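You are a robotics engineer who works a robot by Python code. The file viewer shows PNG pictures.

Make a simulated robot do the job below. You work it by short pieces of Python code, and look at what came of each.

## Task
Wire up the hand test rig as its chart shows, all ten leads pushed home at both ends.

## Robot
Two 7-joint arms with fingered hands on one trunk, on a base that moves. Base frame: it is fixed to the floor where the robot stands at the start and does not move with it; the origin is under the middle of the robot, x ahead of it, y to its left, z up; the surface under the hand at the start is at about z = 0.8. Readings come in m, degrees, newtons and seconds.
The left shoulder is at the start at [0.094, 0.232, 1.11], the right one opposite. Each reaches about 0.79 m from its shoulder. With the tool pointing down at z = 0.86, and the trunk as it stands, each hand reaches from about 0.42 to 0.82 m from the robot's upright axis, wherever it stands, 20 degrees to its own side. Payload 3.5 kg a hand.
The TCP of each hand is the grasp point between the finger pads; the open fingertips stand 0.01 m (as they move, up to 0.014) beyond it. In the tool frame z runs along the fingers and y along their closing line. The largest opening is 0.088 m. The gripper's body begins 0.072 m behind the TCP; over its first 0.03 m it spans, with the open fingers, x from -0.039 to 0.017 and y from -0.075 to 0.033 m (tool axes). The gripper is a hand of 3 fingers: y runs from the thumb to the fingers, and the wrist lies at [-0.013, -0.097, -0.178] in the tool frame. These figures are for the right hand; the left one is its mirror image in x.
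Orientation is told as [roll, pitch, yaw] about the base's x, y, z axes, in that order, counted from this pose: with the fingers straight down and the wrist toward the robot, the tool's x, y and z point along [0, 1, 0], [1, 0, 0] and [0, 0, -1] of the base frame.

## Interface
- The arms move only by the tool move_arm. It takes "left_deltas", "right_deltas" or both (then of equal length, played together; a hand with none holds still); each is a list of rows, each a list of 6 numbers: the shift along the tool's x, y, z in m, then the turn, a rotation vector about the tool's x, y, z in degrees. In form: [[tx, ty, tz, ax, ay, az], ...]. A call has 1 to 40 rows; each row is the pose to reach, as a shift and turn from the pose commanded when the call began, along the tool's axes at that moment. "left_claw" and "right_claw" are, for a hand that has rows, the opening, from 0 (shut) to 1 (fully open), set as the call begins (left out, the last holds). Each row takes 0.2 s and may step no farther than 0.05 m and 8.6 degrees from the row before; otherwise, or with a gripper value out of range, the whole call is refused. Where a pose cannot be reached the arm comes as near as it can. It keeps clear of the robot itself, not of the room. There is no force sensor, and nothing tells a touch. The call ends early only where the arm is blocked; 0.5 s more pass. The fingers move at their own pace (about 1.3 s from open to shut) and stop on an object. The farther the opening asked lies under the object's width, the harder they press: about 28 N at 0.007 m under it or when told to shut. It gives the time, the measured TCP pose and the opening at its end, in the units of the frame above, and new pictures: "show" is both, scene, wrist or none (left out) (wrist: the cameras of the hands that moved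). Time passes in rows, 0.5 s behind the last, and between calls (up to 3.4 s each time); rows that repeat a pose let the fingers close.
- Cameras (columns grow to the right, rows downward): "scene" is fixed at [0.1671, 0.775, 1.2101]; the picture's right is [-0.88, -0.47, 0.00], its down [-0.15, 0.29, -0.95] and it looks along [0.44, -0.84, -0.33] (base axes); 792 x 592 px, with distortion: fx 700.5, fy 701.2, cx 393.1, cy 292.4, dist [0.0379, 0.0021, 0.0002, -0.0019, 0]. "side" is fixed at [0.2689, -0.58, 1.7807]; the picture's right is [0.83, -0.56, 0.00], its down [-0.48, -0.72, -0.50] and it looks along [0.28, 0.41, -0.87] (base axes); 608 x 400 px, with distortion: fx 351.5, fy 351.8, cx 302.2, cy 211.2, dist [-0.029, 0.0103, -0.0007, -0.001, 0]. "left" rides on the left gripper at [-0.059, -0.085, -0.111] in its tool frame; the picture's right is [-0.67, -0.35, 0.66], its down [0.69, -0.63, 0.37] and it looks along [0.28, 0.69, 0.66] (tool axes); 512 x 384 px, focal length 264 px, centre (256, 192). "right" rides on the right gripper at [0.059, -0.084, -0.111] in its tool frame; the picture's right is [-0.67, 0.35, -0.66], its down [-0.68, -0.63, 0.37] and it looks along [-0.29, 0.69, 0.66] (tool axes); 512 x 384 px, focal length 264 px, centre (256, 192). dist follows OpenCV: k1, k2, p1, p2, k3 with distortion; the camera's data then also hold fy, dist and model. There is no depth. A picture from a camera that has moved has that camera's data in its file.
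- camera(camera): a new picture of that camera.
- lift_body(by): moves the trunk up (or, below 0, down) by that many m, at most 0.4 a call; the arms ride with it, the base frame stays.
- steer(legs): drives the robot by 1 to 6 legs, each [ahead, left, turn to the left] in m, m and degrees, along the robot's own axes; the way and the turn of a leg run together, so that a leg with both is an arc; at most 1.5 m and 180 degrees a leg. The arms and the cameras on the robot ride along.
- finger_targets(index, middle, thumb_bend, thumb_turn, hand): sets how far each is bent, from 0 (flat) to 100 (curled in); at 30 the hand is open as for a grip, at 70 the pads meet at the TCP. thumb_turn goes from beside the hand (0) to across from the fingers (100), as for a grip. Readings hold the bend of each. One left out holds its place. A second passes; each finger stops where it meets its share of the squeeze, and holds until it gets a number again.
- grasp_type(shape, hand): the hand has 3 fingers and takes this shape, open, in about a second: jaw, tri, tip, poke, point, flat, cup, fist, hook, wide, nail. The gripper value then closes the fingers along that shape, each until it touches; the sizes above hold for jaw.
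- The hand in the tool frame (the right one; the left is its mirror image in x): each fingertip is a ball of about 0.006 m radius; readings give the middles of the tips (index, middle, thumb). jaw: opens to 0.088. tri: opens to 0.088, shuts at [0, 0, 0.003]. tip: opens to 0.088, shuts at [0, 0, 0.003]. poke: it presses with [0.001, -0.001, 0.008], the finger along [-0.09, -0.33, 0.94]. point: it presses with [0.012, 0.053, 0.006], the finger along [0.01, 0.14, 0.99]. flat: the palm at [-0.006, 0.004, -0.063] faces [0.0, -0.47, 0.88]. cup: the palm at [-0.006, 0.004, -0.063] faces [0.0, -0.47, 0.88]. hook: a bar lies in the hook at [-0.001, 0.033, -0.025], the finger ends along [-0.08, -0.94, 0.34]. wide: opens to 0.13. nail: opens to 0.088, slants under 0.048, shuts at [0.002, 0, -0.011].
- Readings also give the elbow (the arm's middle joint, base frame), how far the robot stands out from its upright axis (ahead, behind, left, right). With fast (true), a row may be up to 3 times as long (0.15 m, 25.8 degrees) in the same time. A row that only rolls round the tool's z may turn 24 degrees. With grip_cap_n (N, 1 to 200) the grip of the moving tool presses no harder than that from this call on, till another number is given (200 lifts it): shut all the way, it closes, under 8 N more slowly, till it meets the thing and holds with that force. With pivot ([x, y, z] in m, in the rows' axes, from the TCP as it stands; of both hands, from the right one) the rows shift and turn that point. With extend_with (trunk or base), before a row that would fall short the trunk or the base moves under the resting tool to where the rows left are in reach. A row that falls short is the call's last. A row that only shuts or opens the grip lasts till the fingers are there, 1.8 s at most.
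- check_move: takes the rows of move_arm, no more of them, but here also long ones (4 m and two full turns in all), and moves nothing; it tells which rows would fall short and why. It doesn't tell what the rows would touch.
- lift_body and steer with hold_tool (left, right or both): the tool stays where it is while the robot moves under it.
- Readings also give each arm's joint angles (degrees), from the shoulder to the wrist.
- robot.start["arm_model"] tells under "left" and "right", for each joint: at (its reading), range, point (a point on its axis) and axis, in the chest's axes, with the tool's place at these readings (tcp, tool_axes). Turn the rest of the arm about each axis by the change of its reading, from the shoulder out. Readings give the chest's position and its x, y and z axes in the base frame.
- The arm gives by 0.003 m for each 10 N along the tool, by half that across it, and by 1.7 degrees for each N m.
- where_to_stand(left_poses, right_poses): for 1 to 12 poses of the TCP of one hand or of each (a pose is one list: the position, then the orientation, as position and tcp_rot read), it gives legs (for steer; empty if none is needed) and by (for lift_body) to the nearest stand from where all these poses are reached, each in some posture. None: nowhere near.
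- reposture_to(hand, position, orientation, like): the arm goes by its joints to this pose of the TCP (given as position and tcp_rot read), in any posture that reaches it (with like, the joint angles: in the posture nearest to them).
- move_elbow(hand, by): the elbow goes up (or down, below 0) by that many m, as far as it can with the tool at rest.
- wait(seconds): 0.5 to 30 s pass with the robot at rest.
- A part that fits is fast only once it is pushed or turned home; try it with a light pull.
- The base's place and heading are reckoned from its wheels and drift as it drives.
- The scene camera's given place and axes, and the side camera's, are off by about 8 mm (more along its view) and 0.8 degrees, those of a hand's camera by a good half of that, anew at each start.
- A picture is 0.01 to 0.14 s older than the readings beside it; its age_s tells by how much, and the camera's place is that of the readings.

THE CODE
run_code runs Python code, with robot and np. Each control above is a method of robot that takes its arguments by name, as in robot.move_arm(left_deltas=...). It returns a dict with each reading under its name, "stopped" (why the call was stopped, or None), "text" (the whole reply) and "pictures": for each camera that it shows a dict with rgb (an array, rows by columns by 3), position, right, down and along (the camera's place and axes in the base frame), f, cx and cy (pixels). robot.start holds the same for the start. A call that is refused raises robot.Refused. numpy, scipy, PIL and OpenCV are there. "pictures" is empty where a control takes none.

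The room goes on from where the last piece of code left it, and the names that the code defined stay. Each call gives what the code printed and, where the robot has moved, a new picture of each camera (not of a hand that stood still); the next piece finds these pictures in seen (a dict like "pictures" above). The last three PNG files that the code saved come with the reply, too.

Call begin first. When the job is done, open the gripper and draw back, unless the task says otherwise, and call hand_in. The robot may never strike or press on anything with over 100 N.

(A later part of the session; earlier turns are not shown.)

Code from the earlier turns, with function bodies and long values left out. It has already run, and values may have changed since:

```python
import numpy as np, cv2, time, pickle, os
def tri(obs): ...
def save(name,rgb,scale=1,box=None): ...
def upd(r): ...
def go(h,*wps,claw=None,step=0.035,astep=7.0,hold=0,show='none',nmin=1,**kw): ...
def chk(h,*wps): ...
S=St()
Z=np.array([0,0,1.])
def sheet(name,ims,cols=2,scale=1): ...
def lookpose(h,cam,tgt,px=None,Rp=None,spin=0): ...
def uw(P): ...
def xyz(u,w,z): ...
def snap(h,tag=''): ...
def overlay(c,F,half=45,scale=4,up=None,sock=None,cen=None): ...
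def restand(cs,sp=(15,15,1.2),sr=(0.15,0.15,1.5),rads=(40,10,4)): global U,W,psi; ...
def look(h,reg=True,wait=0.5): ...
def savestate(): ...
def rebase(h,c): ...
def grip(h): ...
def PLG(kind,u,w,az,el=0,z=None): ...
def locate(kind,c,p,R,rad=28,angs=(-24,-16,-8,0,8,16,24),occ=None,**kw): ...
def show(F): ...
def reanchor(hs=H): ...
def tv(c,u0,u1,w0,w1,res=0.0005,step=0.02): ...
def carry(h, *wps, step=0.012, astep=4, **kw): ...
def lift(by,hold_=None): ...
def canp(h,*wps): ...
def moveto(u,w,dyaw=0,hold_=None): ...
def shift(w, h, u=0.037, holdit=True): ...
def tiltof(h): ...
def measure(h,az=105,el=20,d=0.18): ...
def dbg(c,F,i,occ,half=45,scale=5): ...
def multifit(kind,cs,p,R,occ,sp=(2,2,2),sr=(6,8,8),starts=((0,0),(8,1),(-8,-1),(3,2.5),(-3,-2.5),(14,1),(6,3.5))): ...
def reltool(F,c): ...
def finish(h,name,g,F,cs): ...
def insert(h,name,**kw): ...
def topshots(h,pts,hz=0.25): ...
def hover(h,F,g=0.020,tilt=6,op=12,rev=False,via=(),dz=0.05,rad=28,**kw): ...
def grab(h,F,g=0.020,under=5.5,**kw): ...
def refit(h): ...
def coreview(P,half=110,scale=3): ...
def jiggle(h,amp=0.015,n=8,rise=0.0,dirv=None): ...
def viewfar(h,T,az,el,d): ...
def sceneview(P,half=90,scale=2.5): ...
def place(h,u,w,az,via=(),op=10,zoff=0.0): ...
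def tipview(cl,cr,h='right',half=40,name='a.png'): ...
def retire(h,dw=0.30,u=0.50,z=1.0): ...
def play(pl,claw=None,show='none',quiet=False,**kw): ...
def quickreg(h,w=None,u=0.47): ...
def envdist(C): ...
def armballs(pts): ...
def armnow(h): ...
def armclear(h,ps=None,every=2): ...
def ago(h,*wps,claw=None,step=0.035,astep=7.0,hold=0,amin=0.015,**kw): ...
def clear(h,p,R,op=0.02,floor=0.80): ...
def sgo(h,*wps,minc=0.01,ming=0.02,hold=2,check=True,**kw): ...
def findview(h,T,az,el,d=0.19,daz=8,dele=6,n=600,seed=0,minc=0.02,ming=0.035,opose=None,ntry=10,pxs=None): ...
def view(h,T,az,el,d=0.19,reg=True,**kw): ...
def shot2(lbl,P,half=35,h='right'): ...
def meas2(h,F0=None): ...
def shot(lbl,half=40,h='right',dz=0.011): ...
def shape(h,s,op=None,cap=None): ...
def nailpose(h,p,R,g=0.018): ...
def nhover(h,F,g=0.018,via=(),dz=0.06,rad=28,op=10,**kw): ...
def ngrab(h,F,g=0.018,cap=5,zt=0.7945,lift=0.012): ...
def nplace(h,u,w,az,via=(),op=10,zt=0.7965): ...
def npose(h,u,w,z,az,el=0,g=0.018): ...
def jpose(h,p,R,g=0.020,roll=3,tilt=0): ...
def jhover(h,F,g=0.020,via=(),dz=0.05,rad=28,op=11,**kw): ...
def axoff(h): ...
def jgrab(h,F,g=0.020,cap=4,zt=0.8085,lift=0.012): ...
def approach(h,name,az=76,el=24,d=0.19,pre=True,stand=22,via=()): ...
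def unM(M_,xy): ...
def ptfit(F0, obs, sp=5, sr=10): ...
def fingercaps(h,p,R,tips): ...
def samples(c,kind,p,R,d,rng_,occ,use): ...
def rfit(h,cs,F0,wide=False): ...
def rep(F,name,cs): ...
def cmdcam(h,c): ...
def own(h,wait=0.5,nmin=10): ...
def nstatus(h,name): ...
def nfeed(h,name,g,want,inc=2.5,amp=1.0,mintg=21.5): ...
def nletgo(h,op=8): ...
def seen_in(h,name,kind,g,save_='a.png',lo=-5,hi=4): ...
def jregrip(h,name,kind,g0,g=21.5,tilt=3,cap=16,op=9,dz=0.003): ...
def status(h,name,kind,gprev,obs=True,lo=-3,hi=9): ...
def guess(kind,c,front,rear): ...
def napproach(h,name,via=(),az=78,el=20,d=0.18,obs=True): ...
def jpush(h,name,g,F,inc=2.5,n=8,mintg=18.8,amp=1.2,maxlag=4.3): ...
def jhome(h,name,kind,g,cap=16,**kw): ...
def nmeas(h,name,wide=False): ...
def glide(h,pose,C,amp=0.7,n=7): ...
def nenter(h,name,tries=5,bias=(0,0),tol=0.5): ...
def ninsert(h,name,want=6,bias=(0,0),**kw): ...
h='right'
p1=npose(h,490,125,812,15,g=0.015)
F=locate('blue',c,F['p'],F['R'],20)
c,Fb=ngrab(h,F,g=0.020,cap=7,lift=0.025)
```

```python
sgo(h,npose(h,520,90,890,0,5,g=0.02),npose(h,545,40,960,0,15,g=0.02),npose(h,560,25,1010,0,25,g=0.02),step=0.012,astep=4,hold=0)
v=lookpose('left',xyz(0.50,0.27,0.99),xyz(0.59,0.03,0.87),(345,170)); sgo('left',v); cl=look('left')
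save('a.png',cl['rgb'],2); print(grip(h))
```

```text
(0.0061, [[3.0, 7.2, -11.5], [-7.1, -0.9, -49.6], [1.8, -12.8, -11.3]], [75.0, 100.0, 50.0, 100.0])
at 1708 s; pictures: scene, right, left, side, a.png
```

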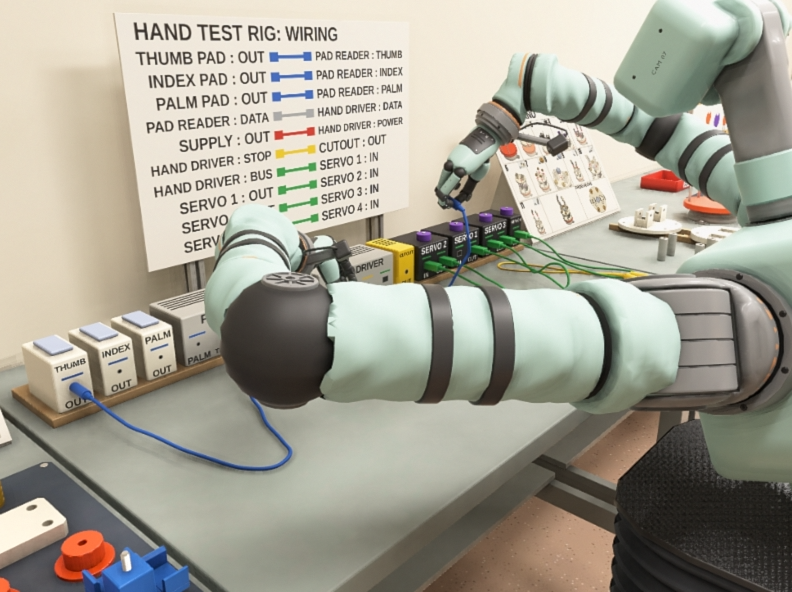

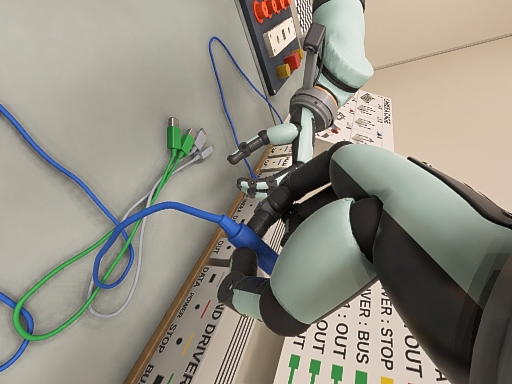

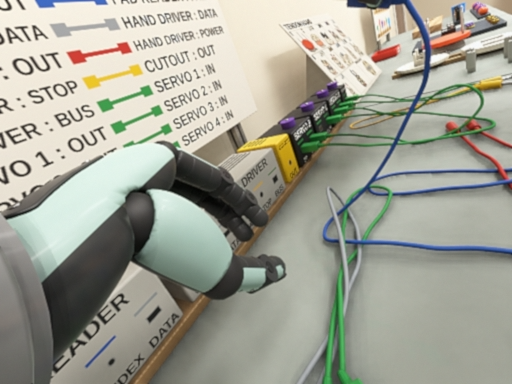

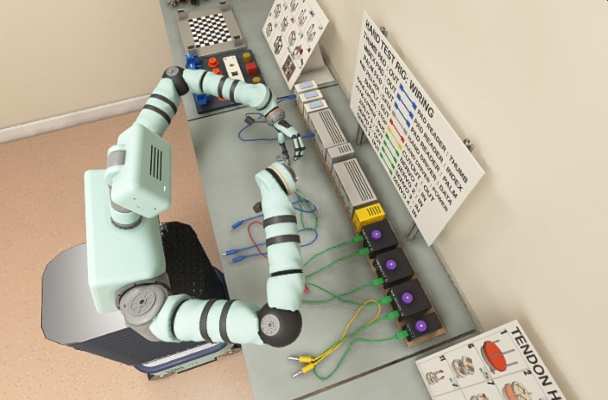

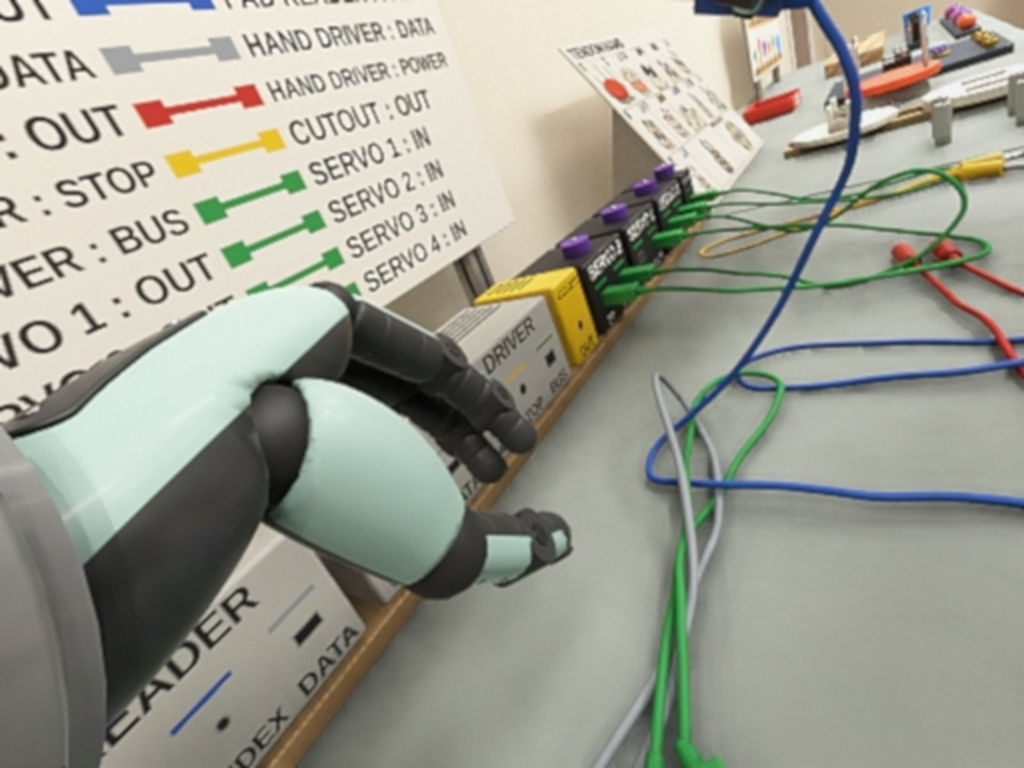

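```python
ims=[]
sgo(h,npose(h,550,15,1080,0,35,g=0.02),step=0.01,astep=4,hold=1); ims.append(look('left',False)['rgb'])
sgo(h,npose(h,570,10,1150,0,45,g=0.02),step=0.01,astep=4,hold=1); ims.append(look('left',False)['rgb'])
sheet('a.png',ims,2,1.5); print(grip(h))
```

```text
(0.0066, [[3.0, 8.7, -9.8], [-7.1, -0.9, -49.6], [2.9, -12.3, -12.6]], [74.0, 100.0, 50.0, 100.0])
at 1713 s; pictures: scene, right, side, a.png
```

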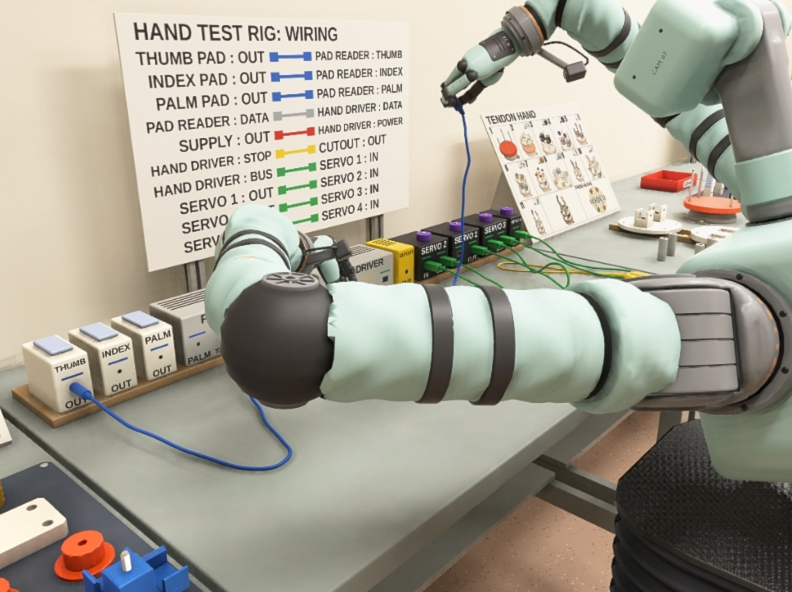

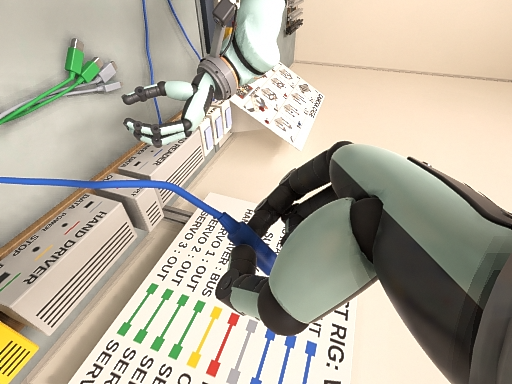

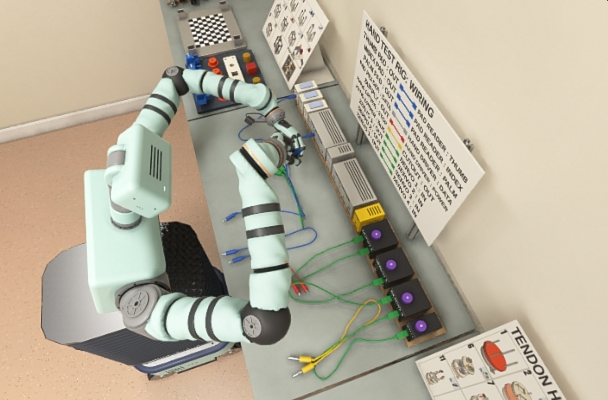

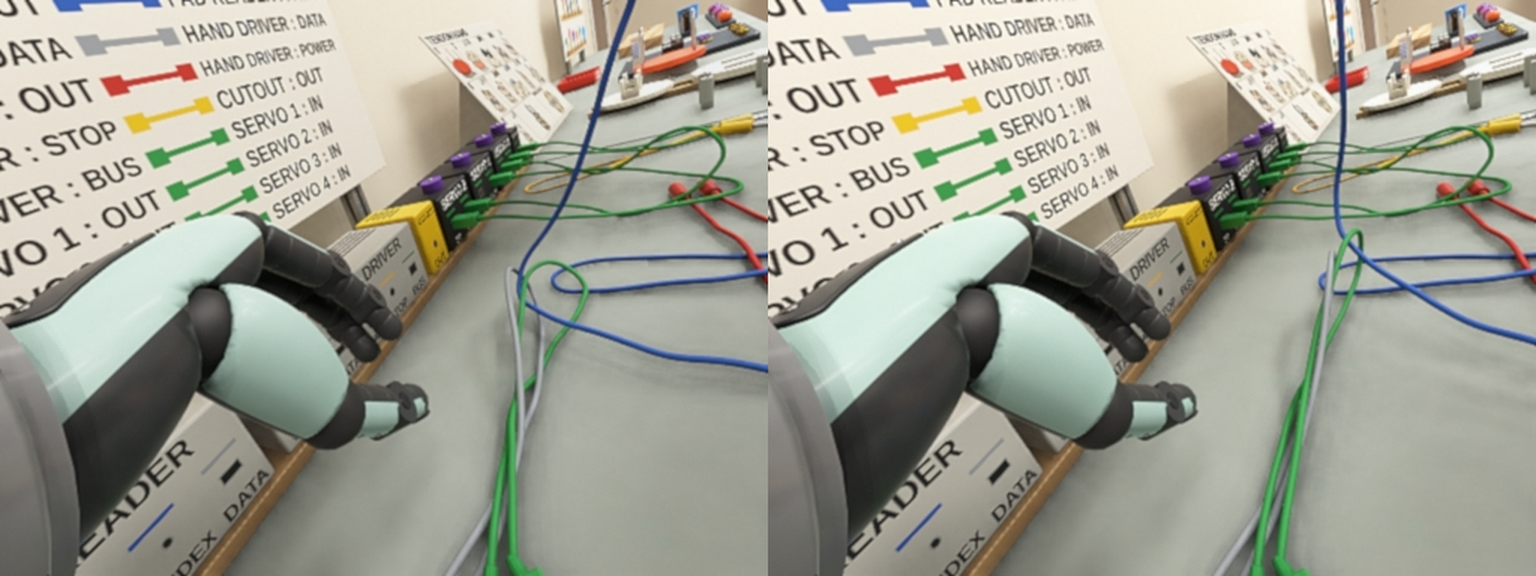

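```python
ims=[]
v=lookpose('left',xyz(0.47,0.27,1.03),xyz(0.58,0.02,0.93),(350,170)); sgo('left',v)
lift(0.10,'both')
for q in ((610,10,1220,0,55),(630,10,1290,0,60)):
    sgo(h,npose(h,*q,g=0.02),step=0.008,astep=4,hold=1); ims.append(look('left',False)['rgb'])
sheet('a.png',ims,2,1.5); print(grip(h))
```

```text
trunk [-0.179, 0.276] [[0.575, 0.179, 0.958], [0.565, 0.007, 1.128]]
(0.0061, [[3.1, 8.7, -10.1], [-7.1, -0.9, -49.6], [1.5, -11.6, -12.5]], [74.0, 100.0, 50.0, 100.0])
at 1724 s; pictures: scene, right, left, side, a.png
```

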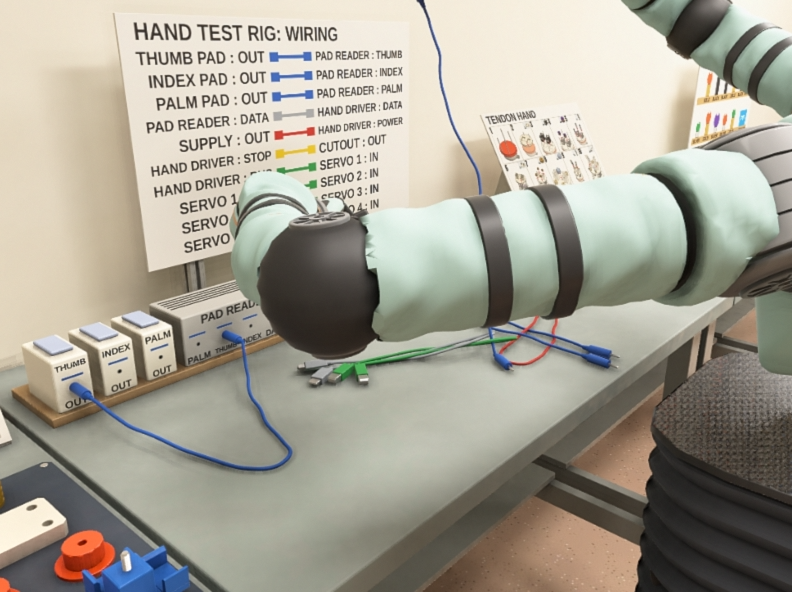

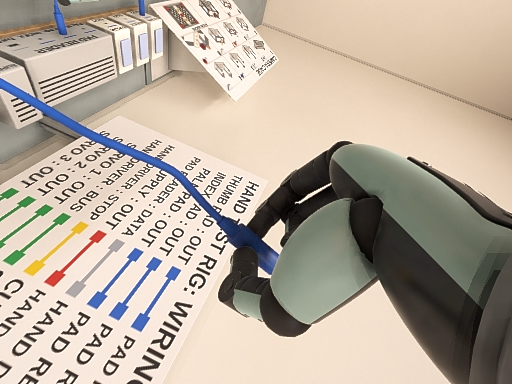

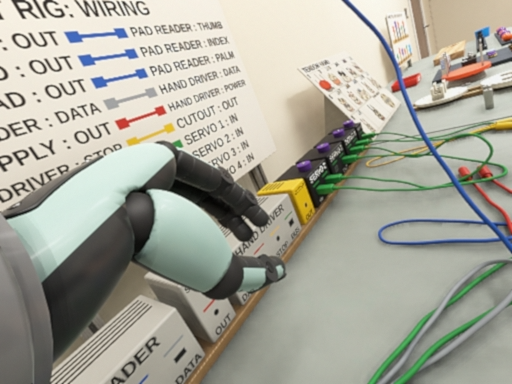

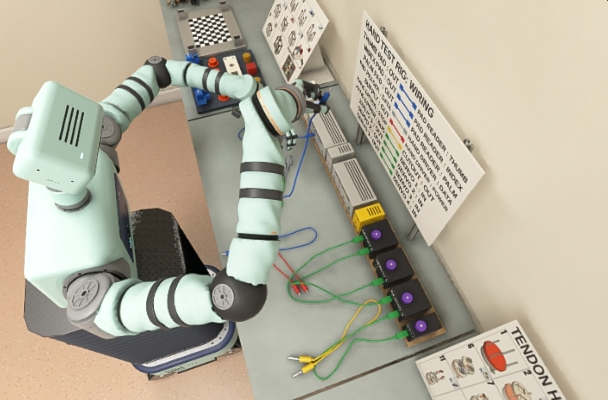

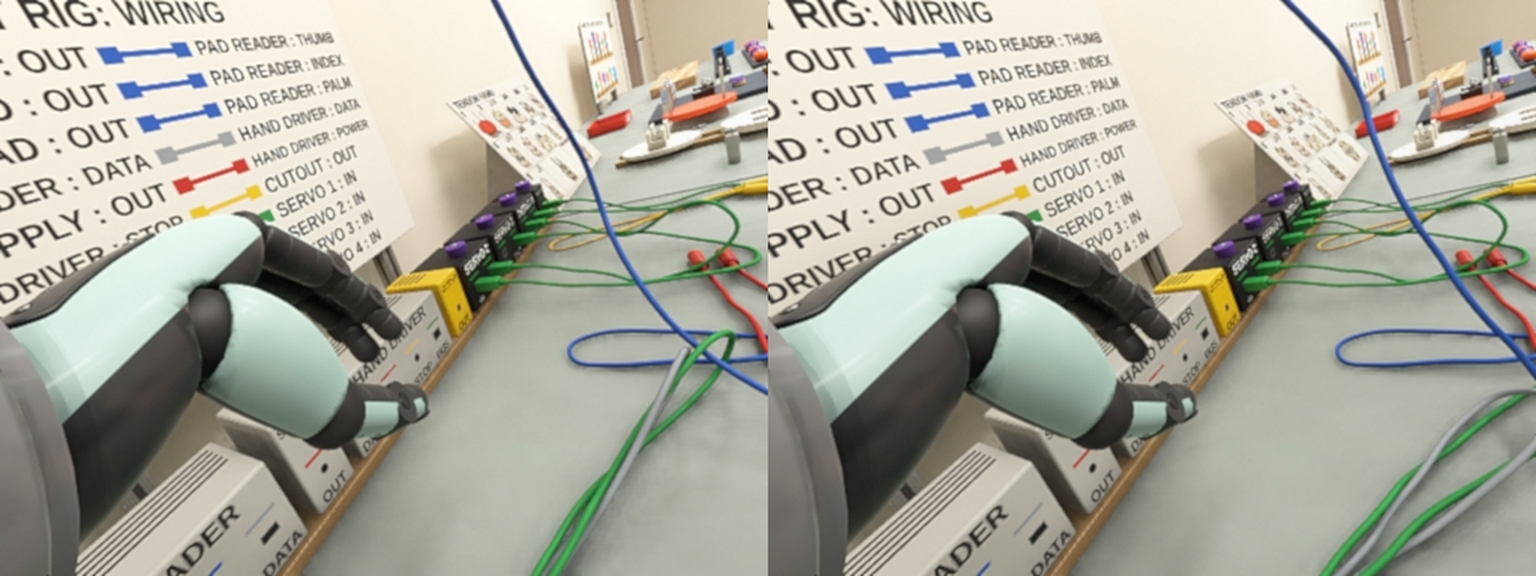

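```python
v=lookpose('left',xyz(0.42,0.26,1.03),xyz(0.46,0.03,0.83),(345,130),S.cmd['left'][1]); print(chk('left',v)[:150]); sgo('left',v); cl=look('left')
save('a.png',cl['rgb'],2); sc=snap('scene'); save('b.png',np.asarray(sc['rgb'])[200:420,280:660],3)
```

```text
every row is in reach
left fingertips at the last pose, as now bent (base frame): [[0.52, 0.048, 0.902], [0.533, 0.054, 0.897], [0.513, 0.081, 0.9]]
at 1727 s; pictures: scene, left, side, a.png, b.png
```

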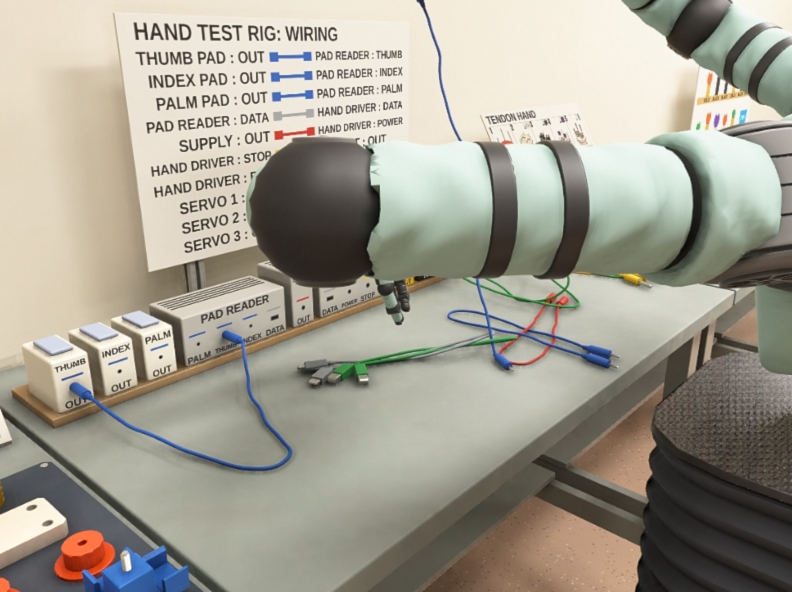

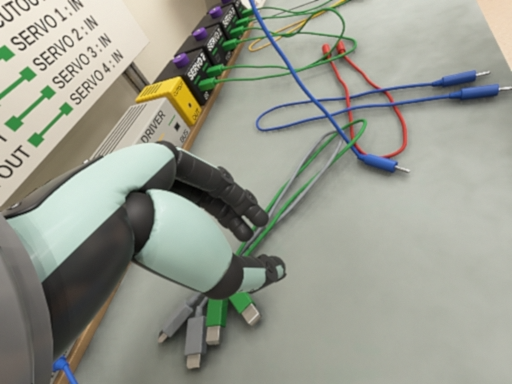

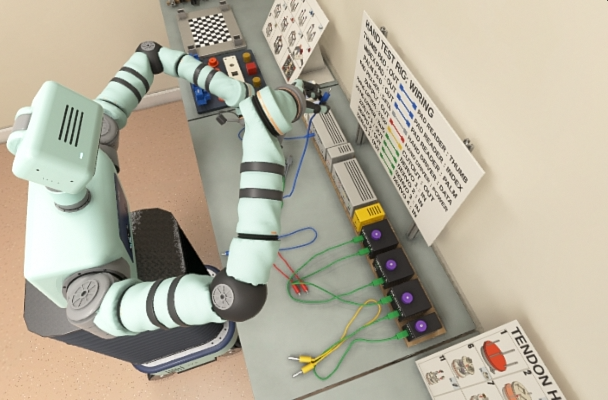

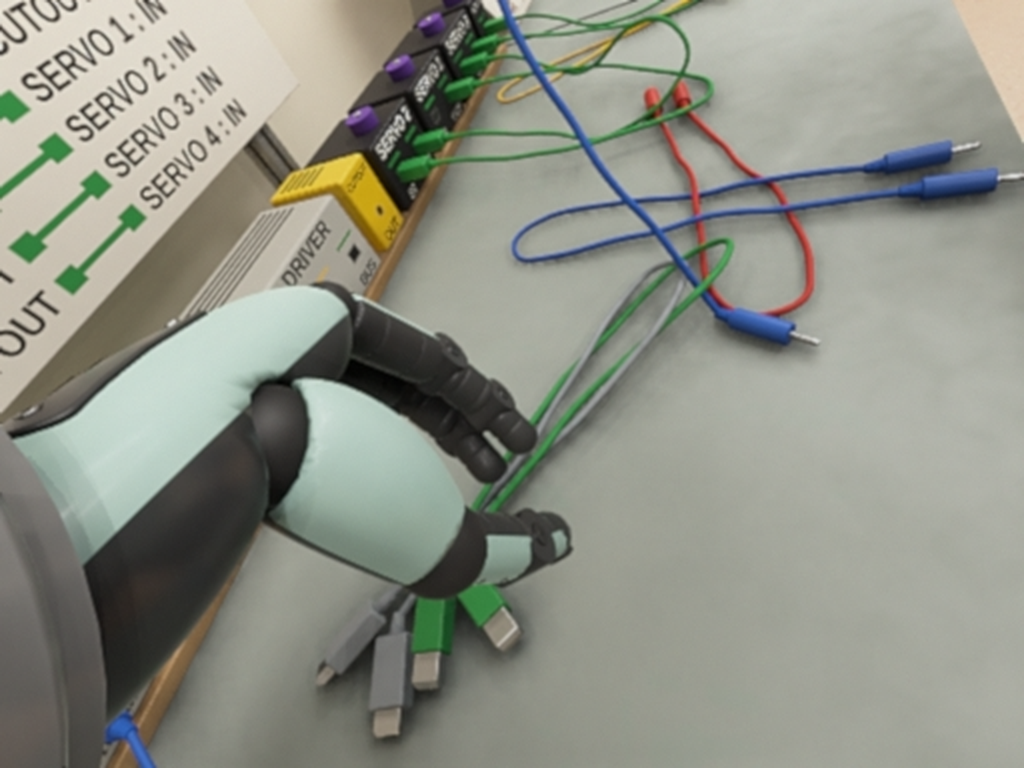

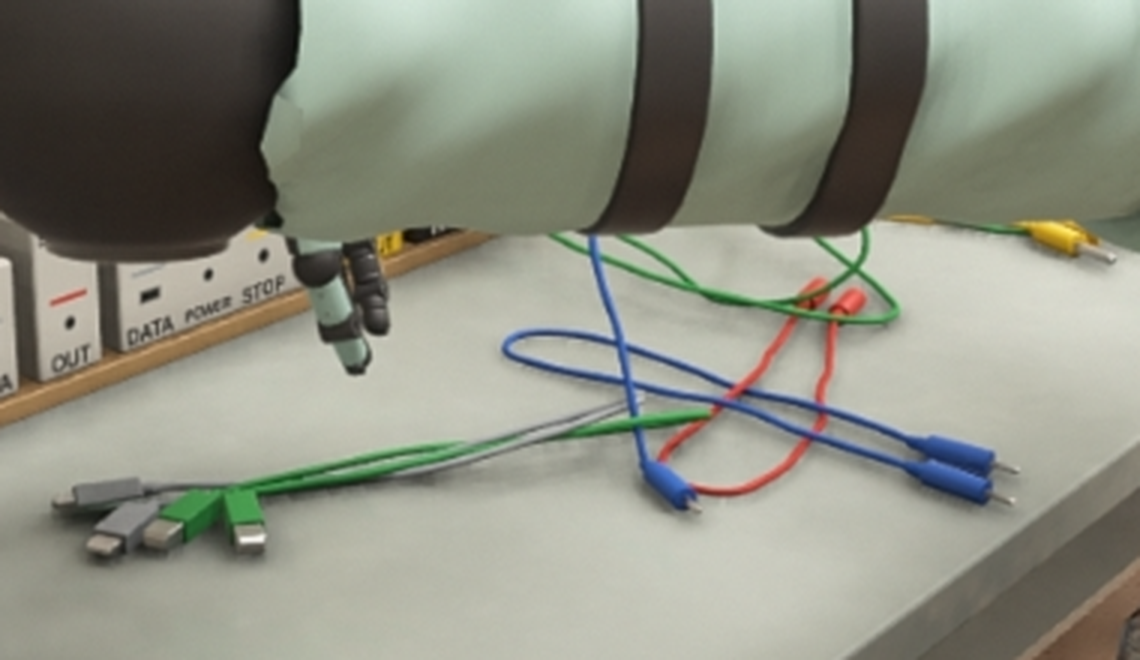

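```python
ims=[]
for q in ((540,25,1335,0,60),(530,25,1375,0,62),(540,25,1415,0,65)):
    sgo(h,npose(h,*q,g=0.02),step=0.006,astep=4,hold=2); ims.append(look('left',False)['rgb'][0:240,200:512])
sheet('a.png',ims,3,1.7); print(grip(h))
```

```text
(0.0065, [[3.1, 8.3, -11.2], [-7.1, -0.9, -49.6], [2.6, -11.9, -12.0]], [74.0, 100.0, 50.0, 100.0])
at 1738 s; pictures: scene, right, side, a.png
```

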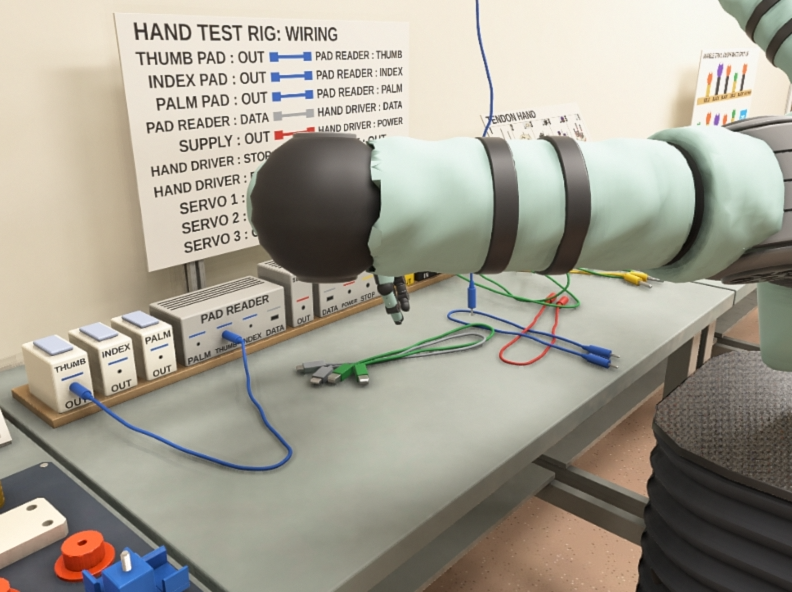

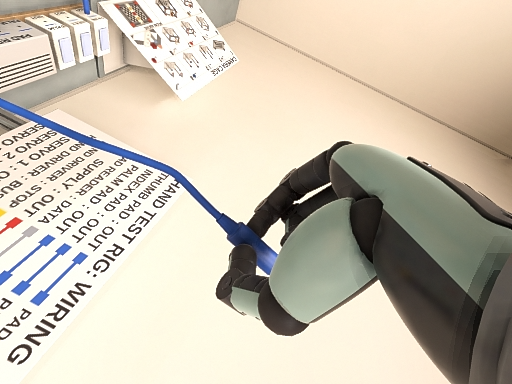

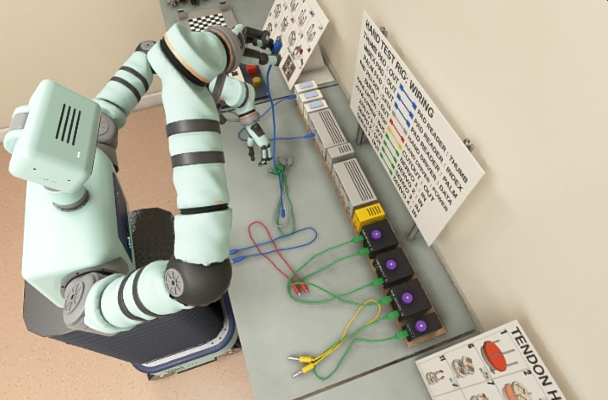

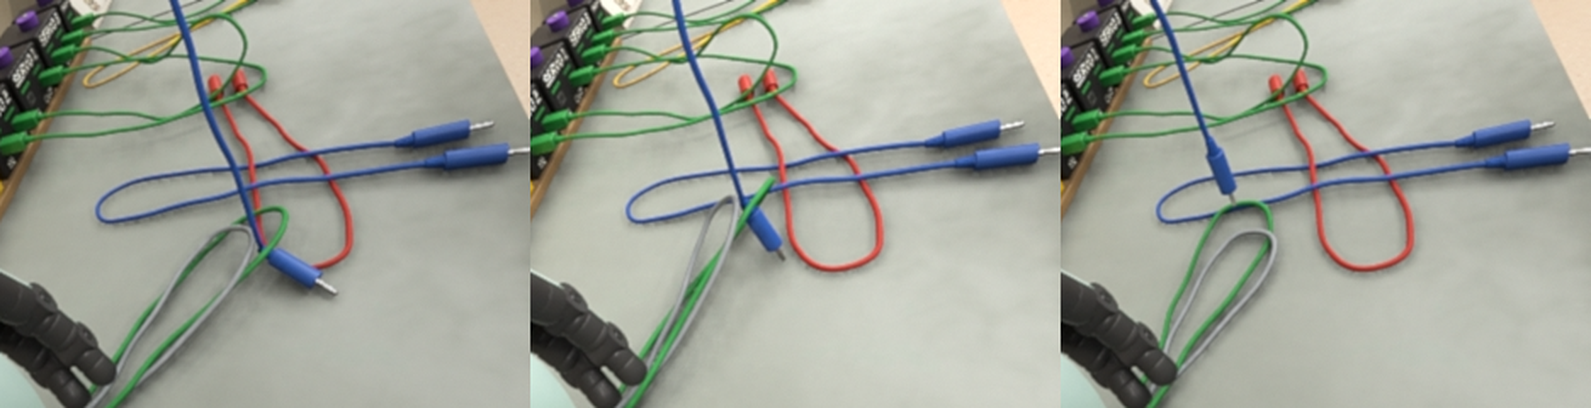

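```python
retire('left',0.30,0.48,1.08)
sgo(h,npose(h,560,20,1430,0,65,g=0.02),step=0.008,hold=0)
moveto(0.03,0.385)
v=lookpose('left',xyz(0.47,0.62,1.07),xyz(0.66,0.42,0.83),(345,170)); sgo('left',v); restand([look('left',False)]); savestate()
sgo(h,npose(h,640,395,1395,-5,65,g=0.02),step=0.006,astep=3,hold=2); upd(robot.wait(seconds=3)); cl=look('left'); save('a.png',cl['rgb'],1.5)
```

```text
base [0.032 0.383 0.255]
restand {'n': 63, 'med': 0.12, 'dx': array([-4.1 ,  0.58,  0.5 , -0.08, -0.01,  0.03]), 'sd': array([1.24, 0.91, 0.76, 0.11, 0.13, 0.18])}
at 1758 s; pictures: scene, right, left, side, a.png
```

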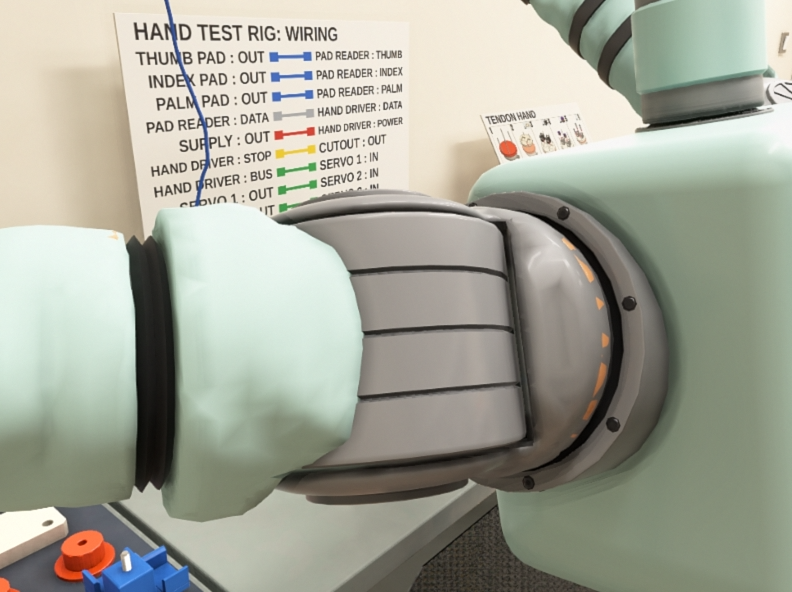

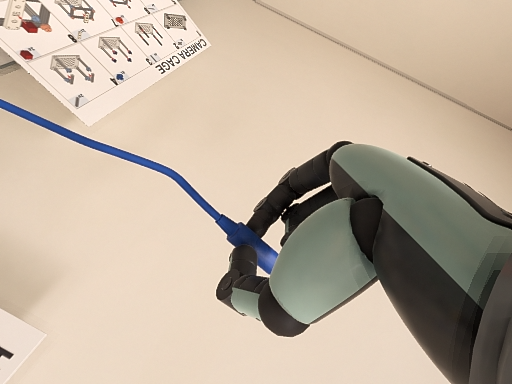

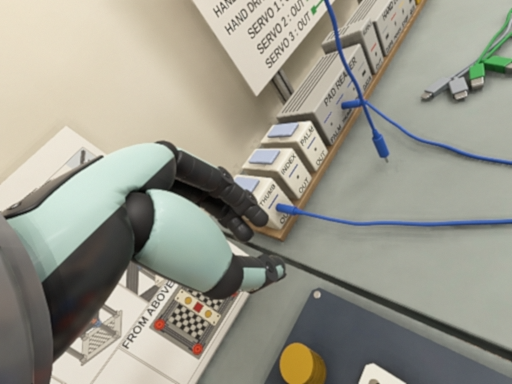

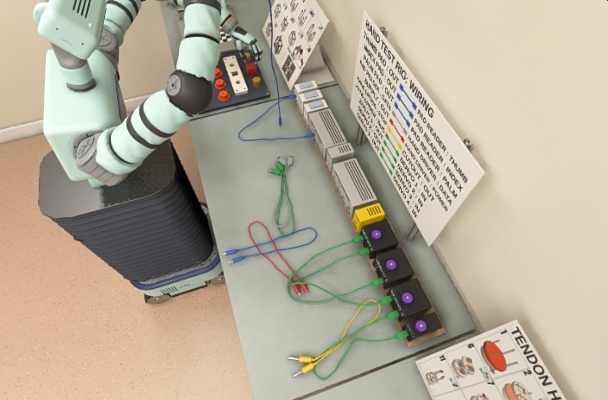

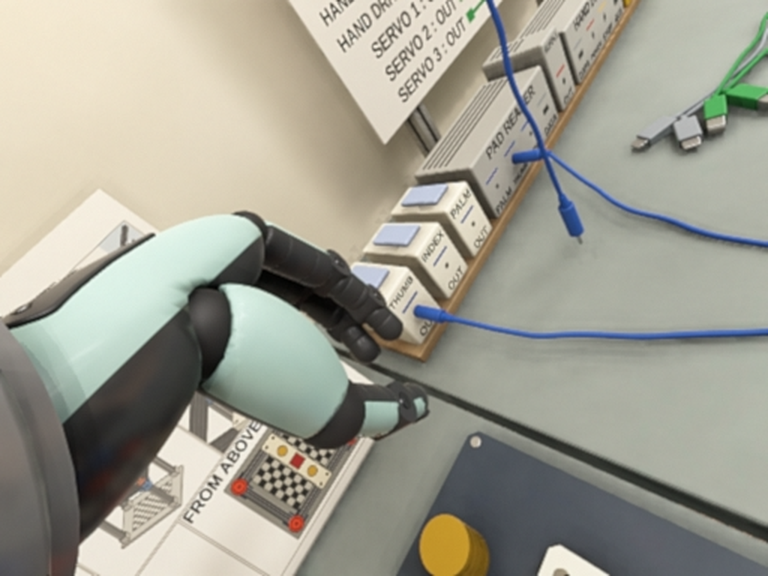

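```python
sd=snap('side'); P,e=tri([(cl,(387,162)),(sd,(282,126))]); q=uw(P)*1000; print(q,e)
z0=1395-(q[2]-800); du=645-q[0]; dw=408-q[1]; print(z0,du,dw)
u0=640+np.clip(du,-30,30); w0=395+np.clip(dw,-25,25)
sgo(h,npose(h,u0,w0,z0+12,-5,65,g=0.02),step=0.004,hold=3); upd(robot.wait(seconds=1.5))
sgo(h,npose(h,u0,w0,z0-3,-5,65,g=0.02),npose(h,u0-35,w0,z0-28,-5,60,g=0.02),npose(h,u0-95,w0,z0-95,-5,50,g=0.02),step=0.007,astep=3,hold=1)
cl=look('left'); save('a.png',cl['rgb'],1.5)
```

```text
[621.727 392.68  817.447] [5.4, 1.7]
1377.5529066494519 23.27303399334039 15.320210660453938
at 1769 s; pictures: scene, right, side, a.png
```

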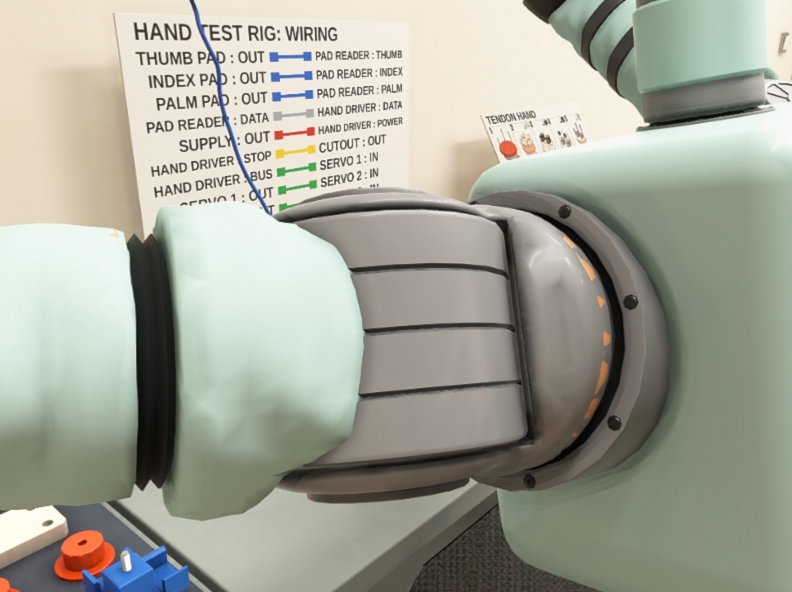

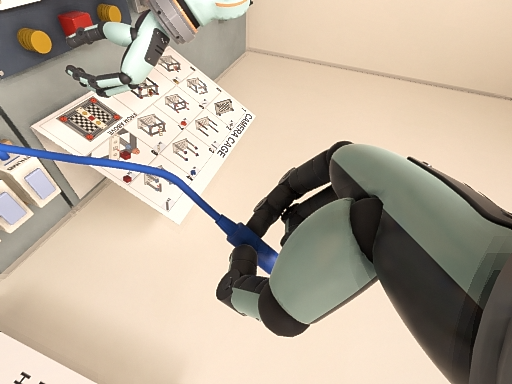

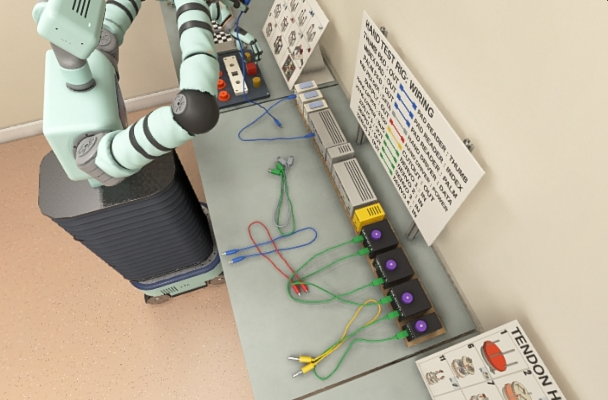

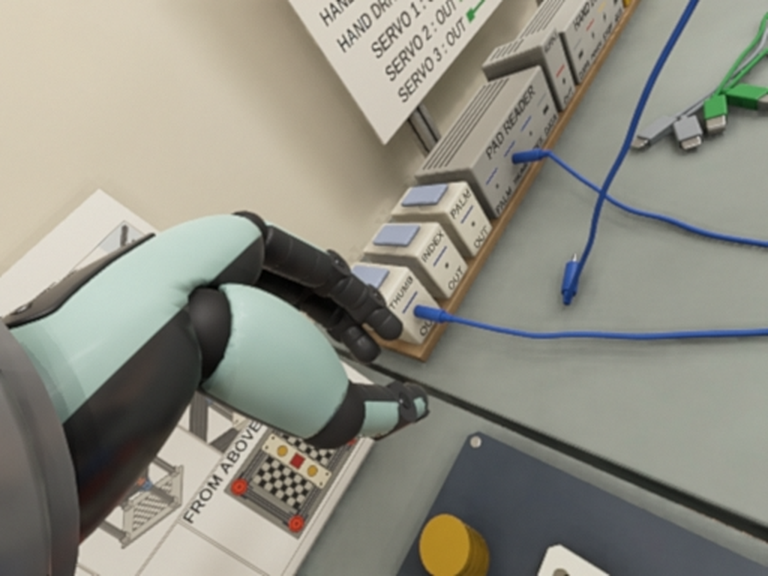

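```python
ims=[]
sgo(h,npose(h,530,400,1330,-5,58,g=0.02),npose(h,530,400,1358,-5,62,g=0.02),step=0.006,astep=3,hold=3); ims.append(look('left',False)['rgb'][60:300,260:512])
sgo(h,npose(h,515,400,1325,-5,58,g=0.02),npose(h,505,395,1290,-5,52,g=0.02),step=0.005,astep=3,hold=2); ims.append(look('left',False)['rgb'][60:300,260:512])
sheet('a.png',ims,2,2.5)
```

```text
at 1778 s; pictures: scene, right, side, a.png
```

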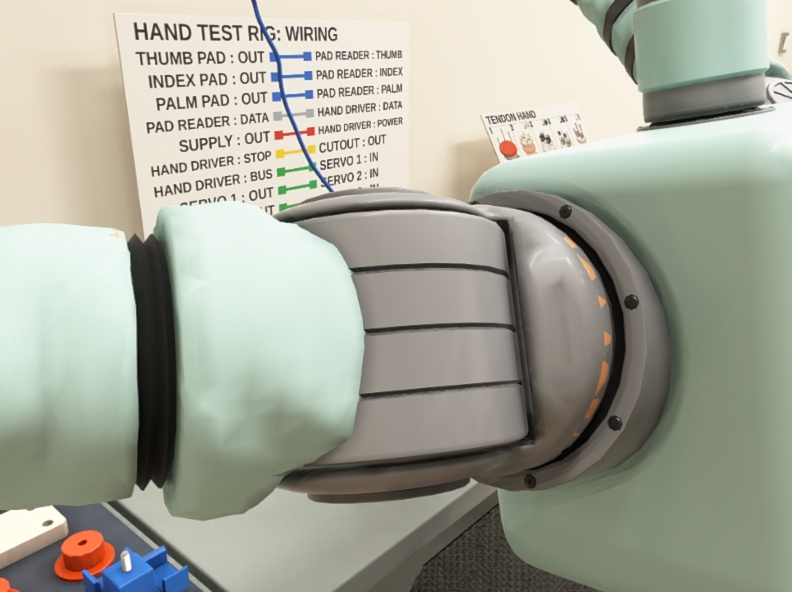

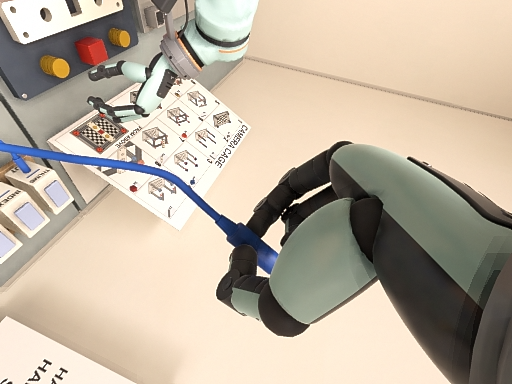

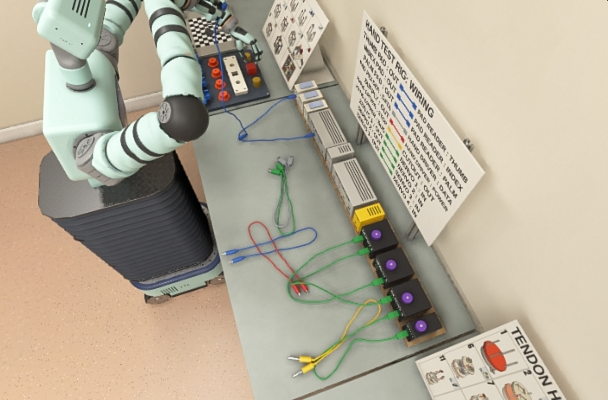

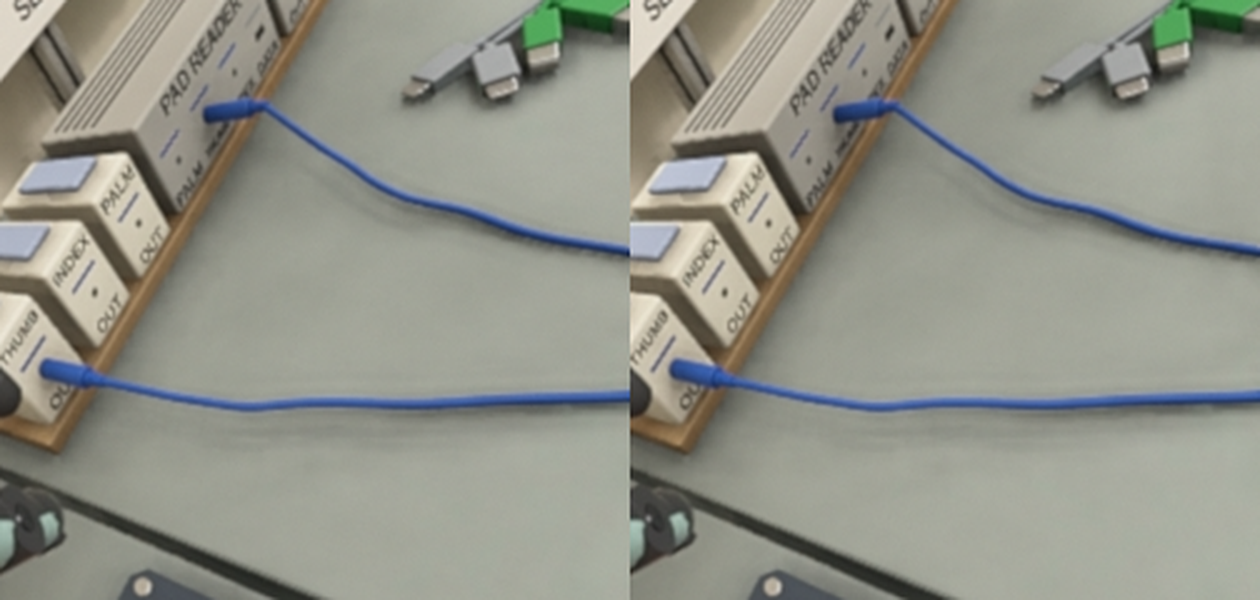

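```python
v=lookpose('left',xyz(0.42,0.62,1.07),xyz(0.49,0.41,0.83),(350,150),S.cmd['left'][1]); sgo('left',v); cl=look('left'); save('a.png',cl['rgb'],1.5)
sd=snap('side'); save('b.png',np.asarray(sd['rgb'])[60:200,180:340],5)
```

```text
at 1780 s; pictures: scene, left, side, a.png, b.png
```

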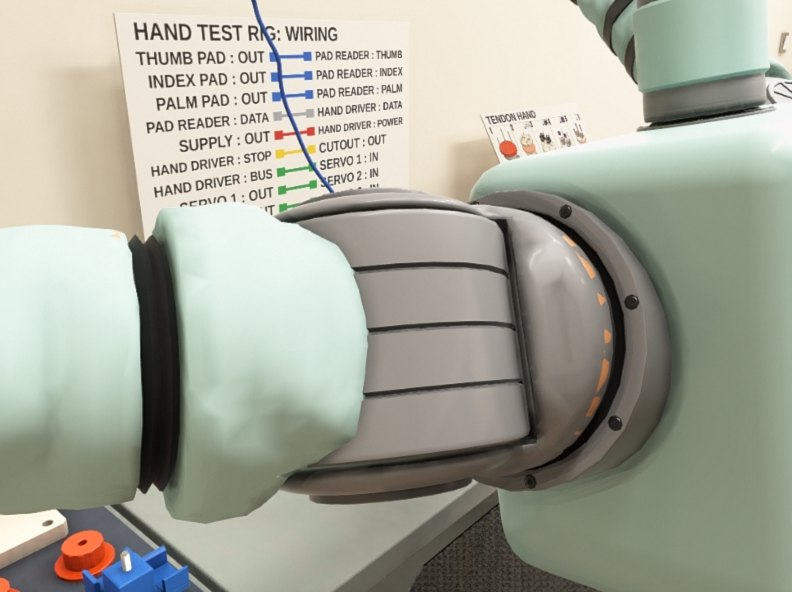

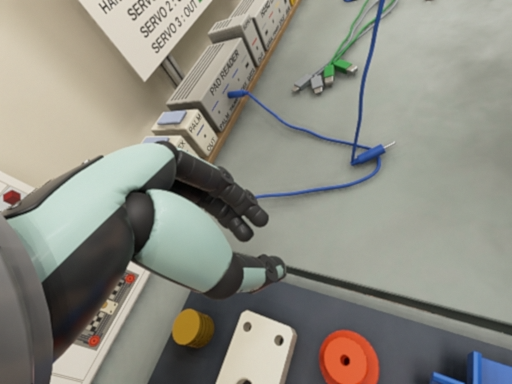

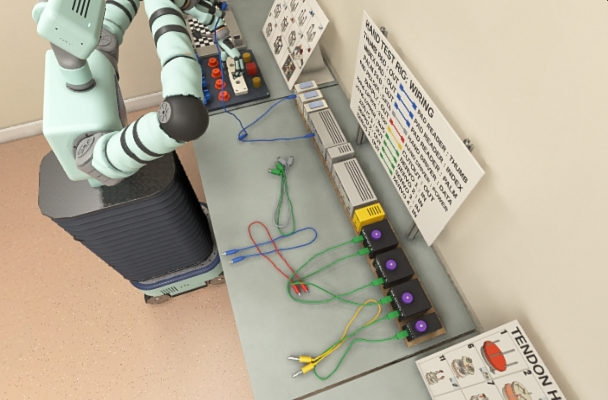

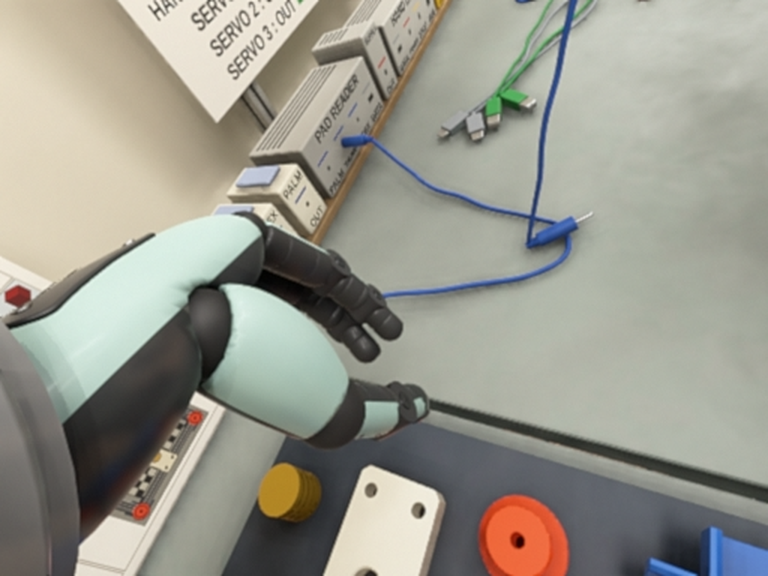

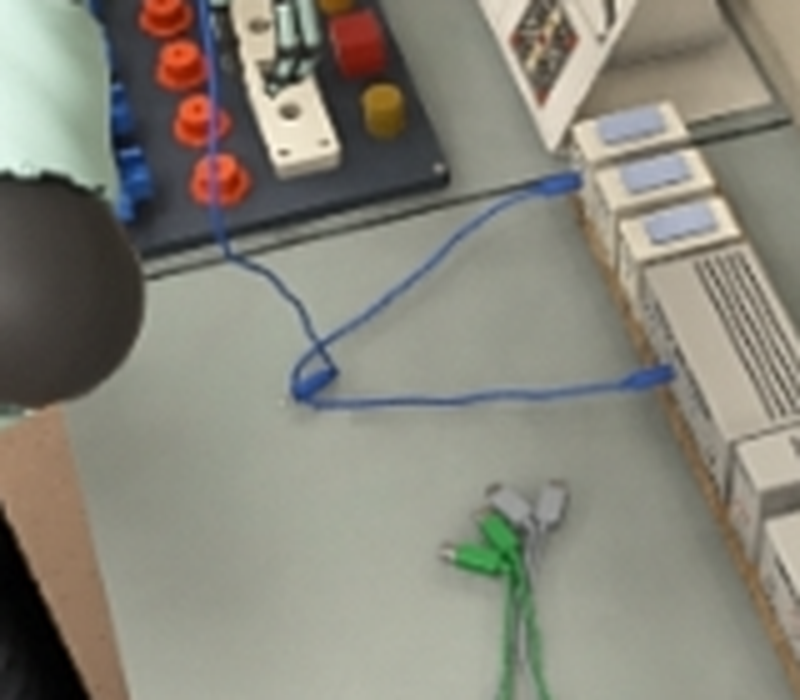

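```python
ims=[]
sgo(h,npose(h,495,400,1340,-5,60,g=0.02),npose(h,500,400,1395,-5,65,g=0.02),step=0.007,astep=3,hold=2)
sgo(h,npose(h,690,408,1392,-5,65,g=0.02),step=0.006,astep=3,hold=2)
v=lookpose('left',xyz(0.50,0.60,1.0),xyz(0.63,0.41,0.83),(350,150),S.cmd['left'][1]); sgo('left',v); upd(robot.wait(seconds=5))
for k in range(2): cl=look('left',False); ims.append(cl['rgb'][30:270,240:492])
sgo(h,npose(h,690,408,1378,-5,65,g=0.02),npose(h,615,408,1350,-5,63,g=0.02),npose(h,580,408,1305,-5,58,g=0.02),step=0.005,astep=3,hold=2); cl=look('left'); ims.append(cl['rgb'][30:270,240:492])
sheet('a.png',ims,3,2)
```

```text
at 1809 s; pictures: scene, right, left, side, a.png
```

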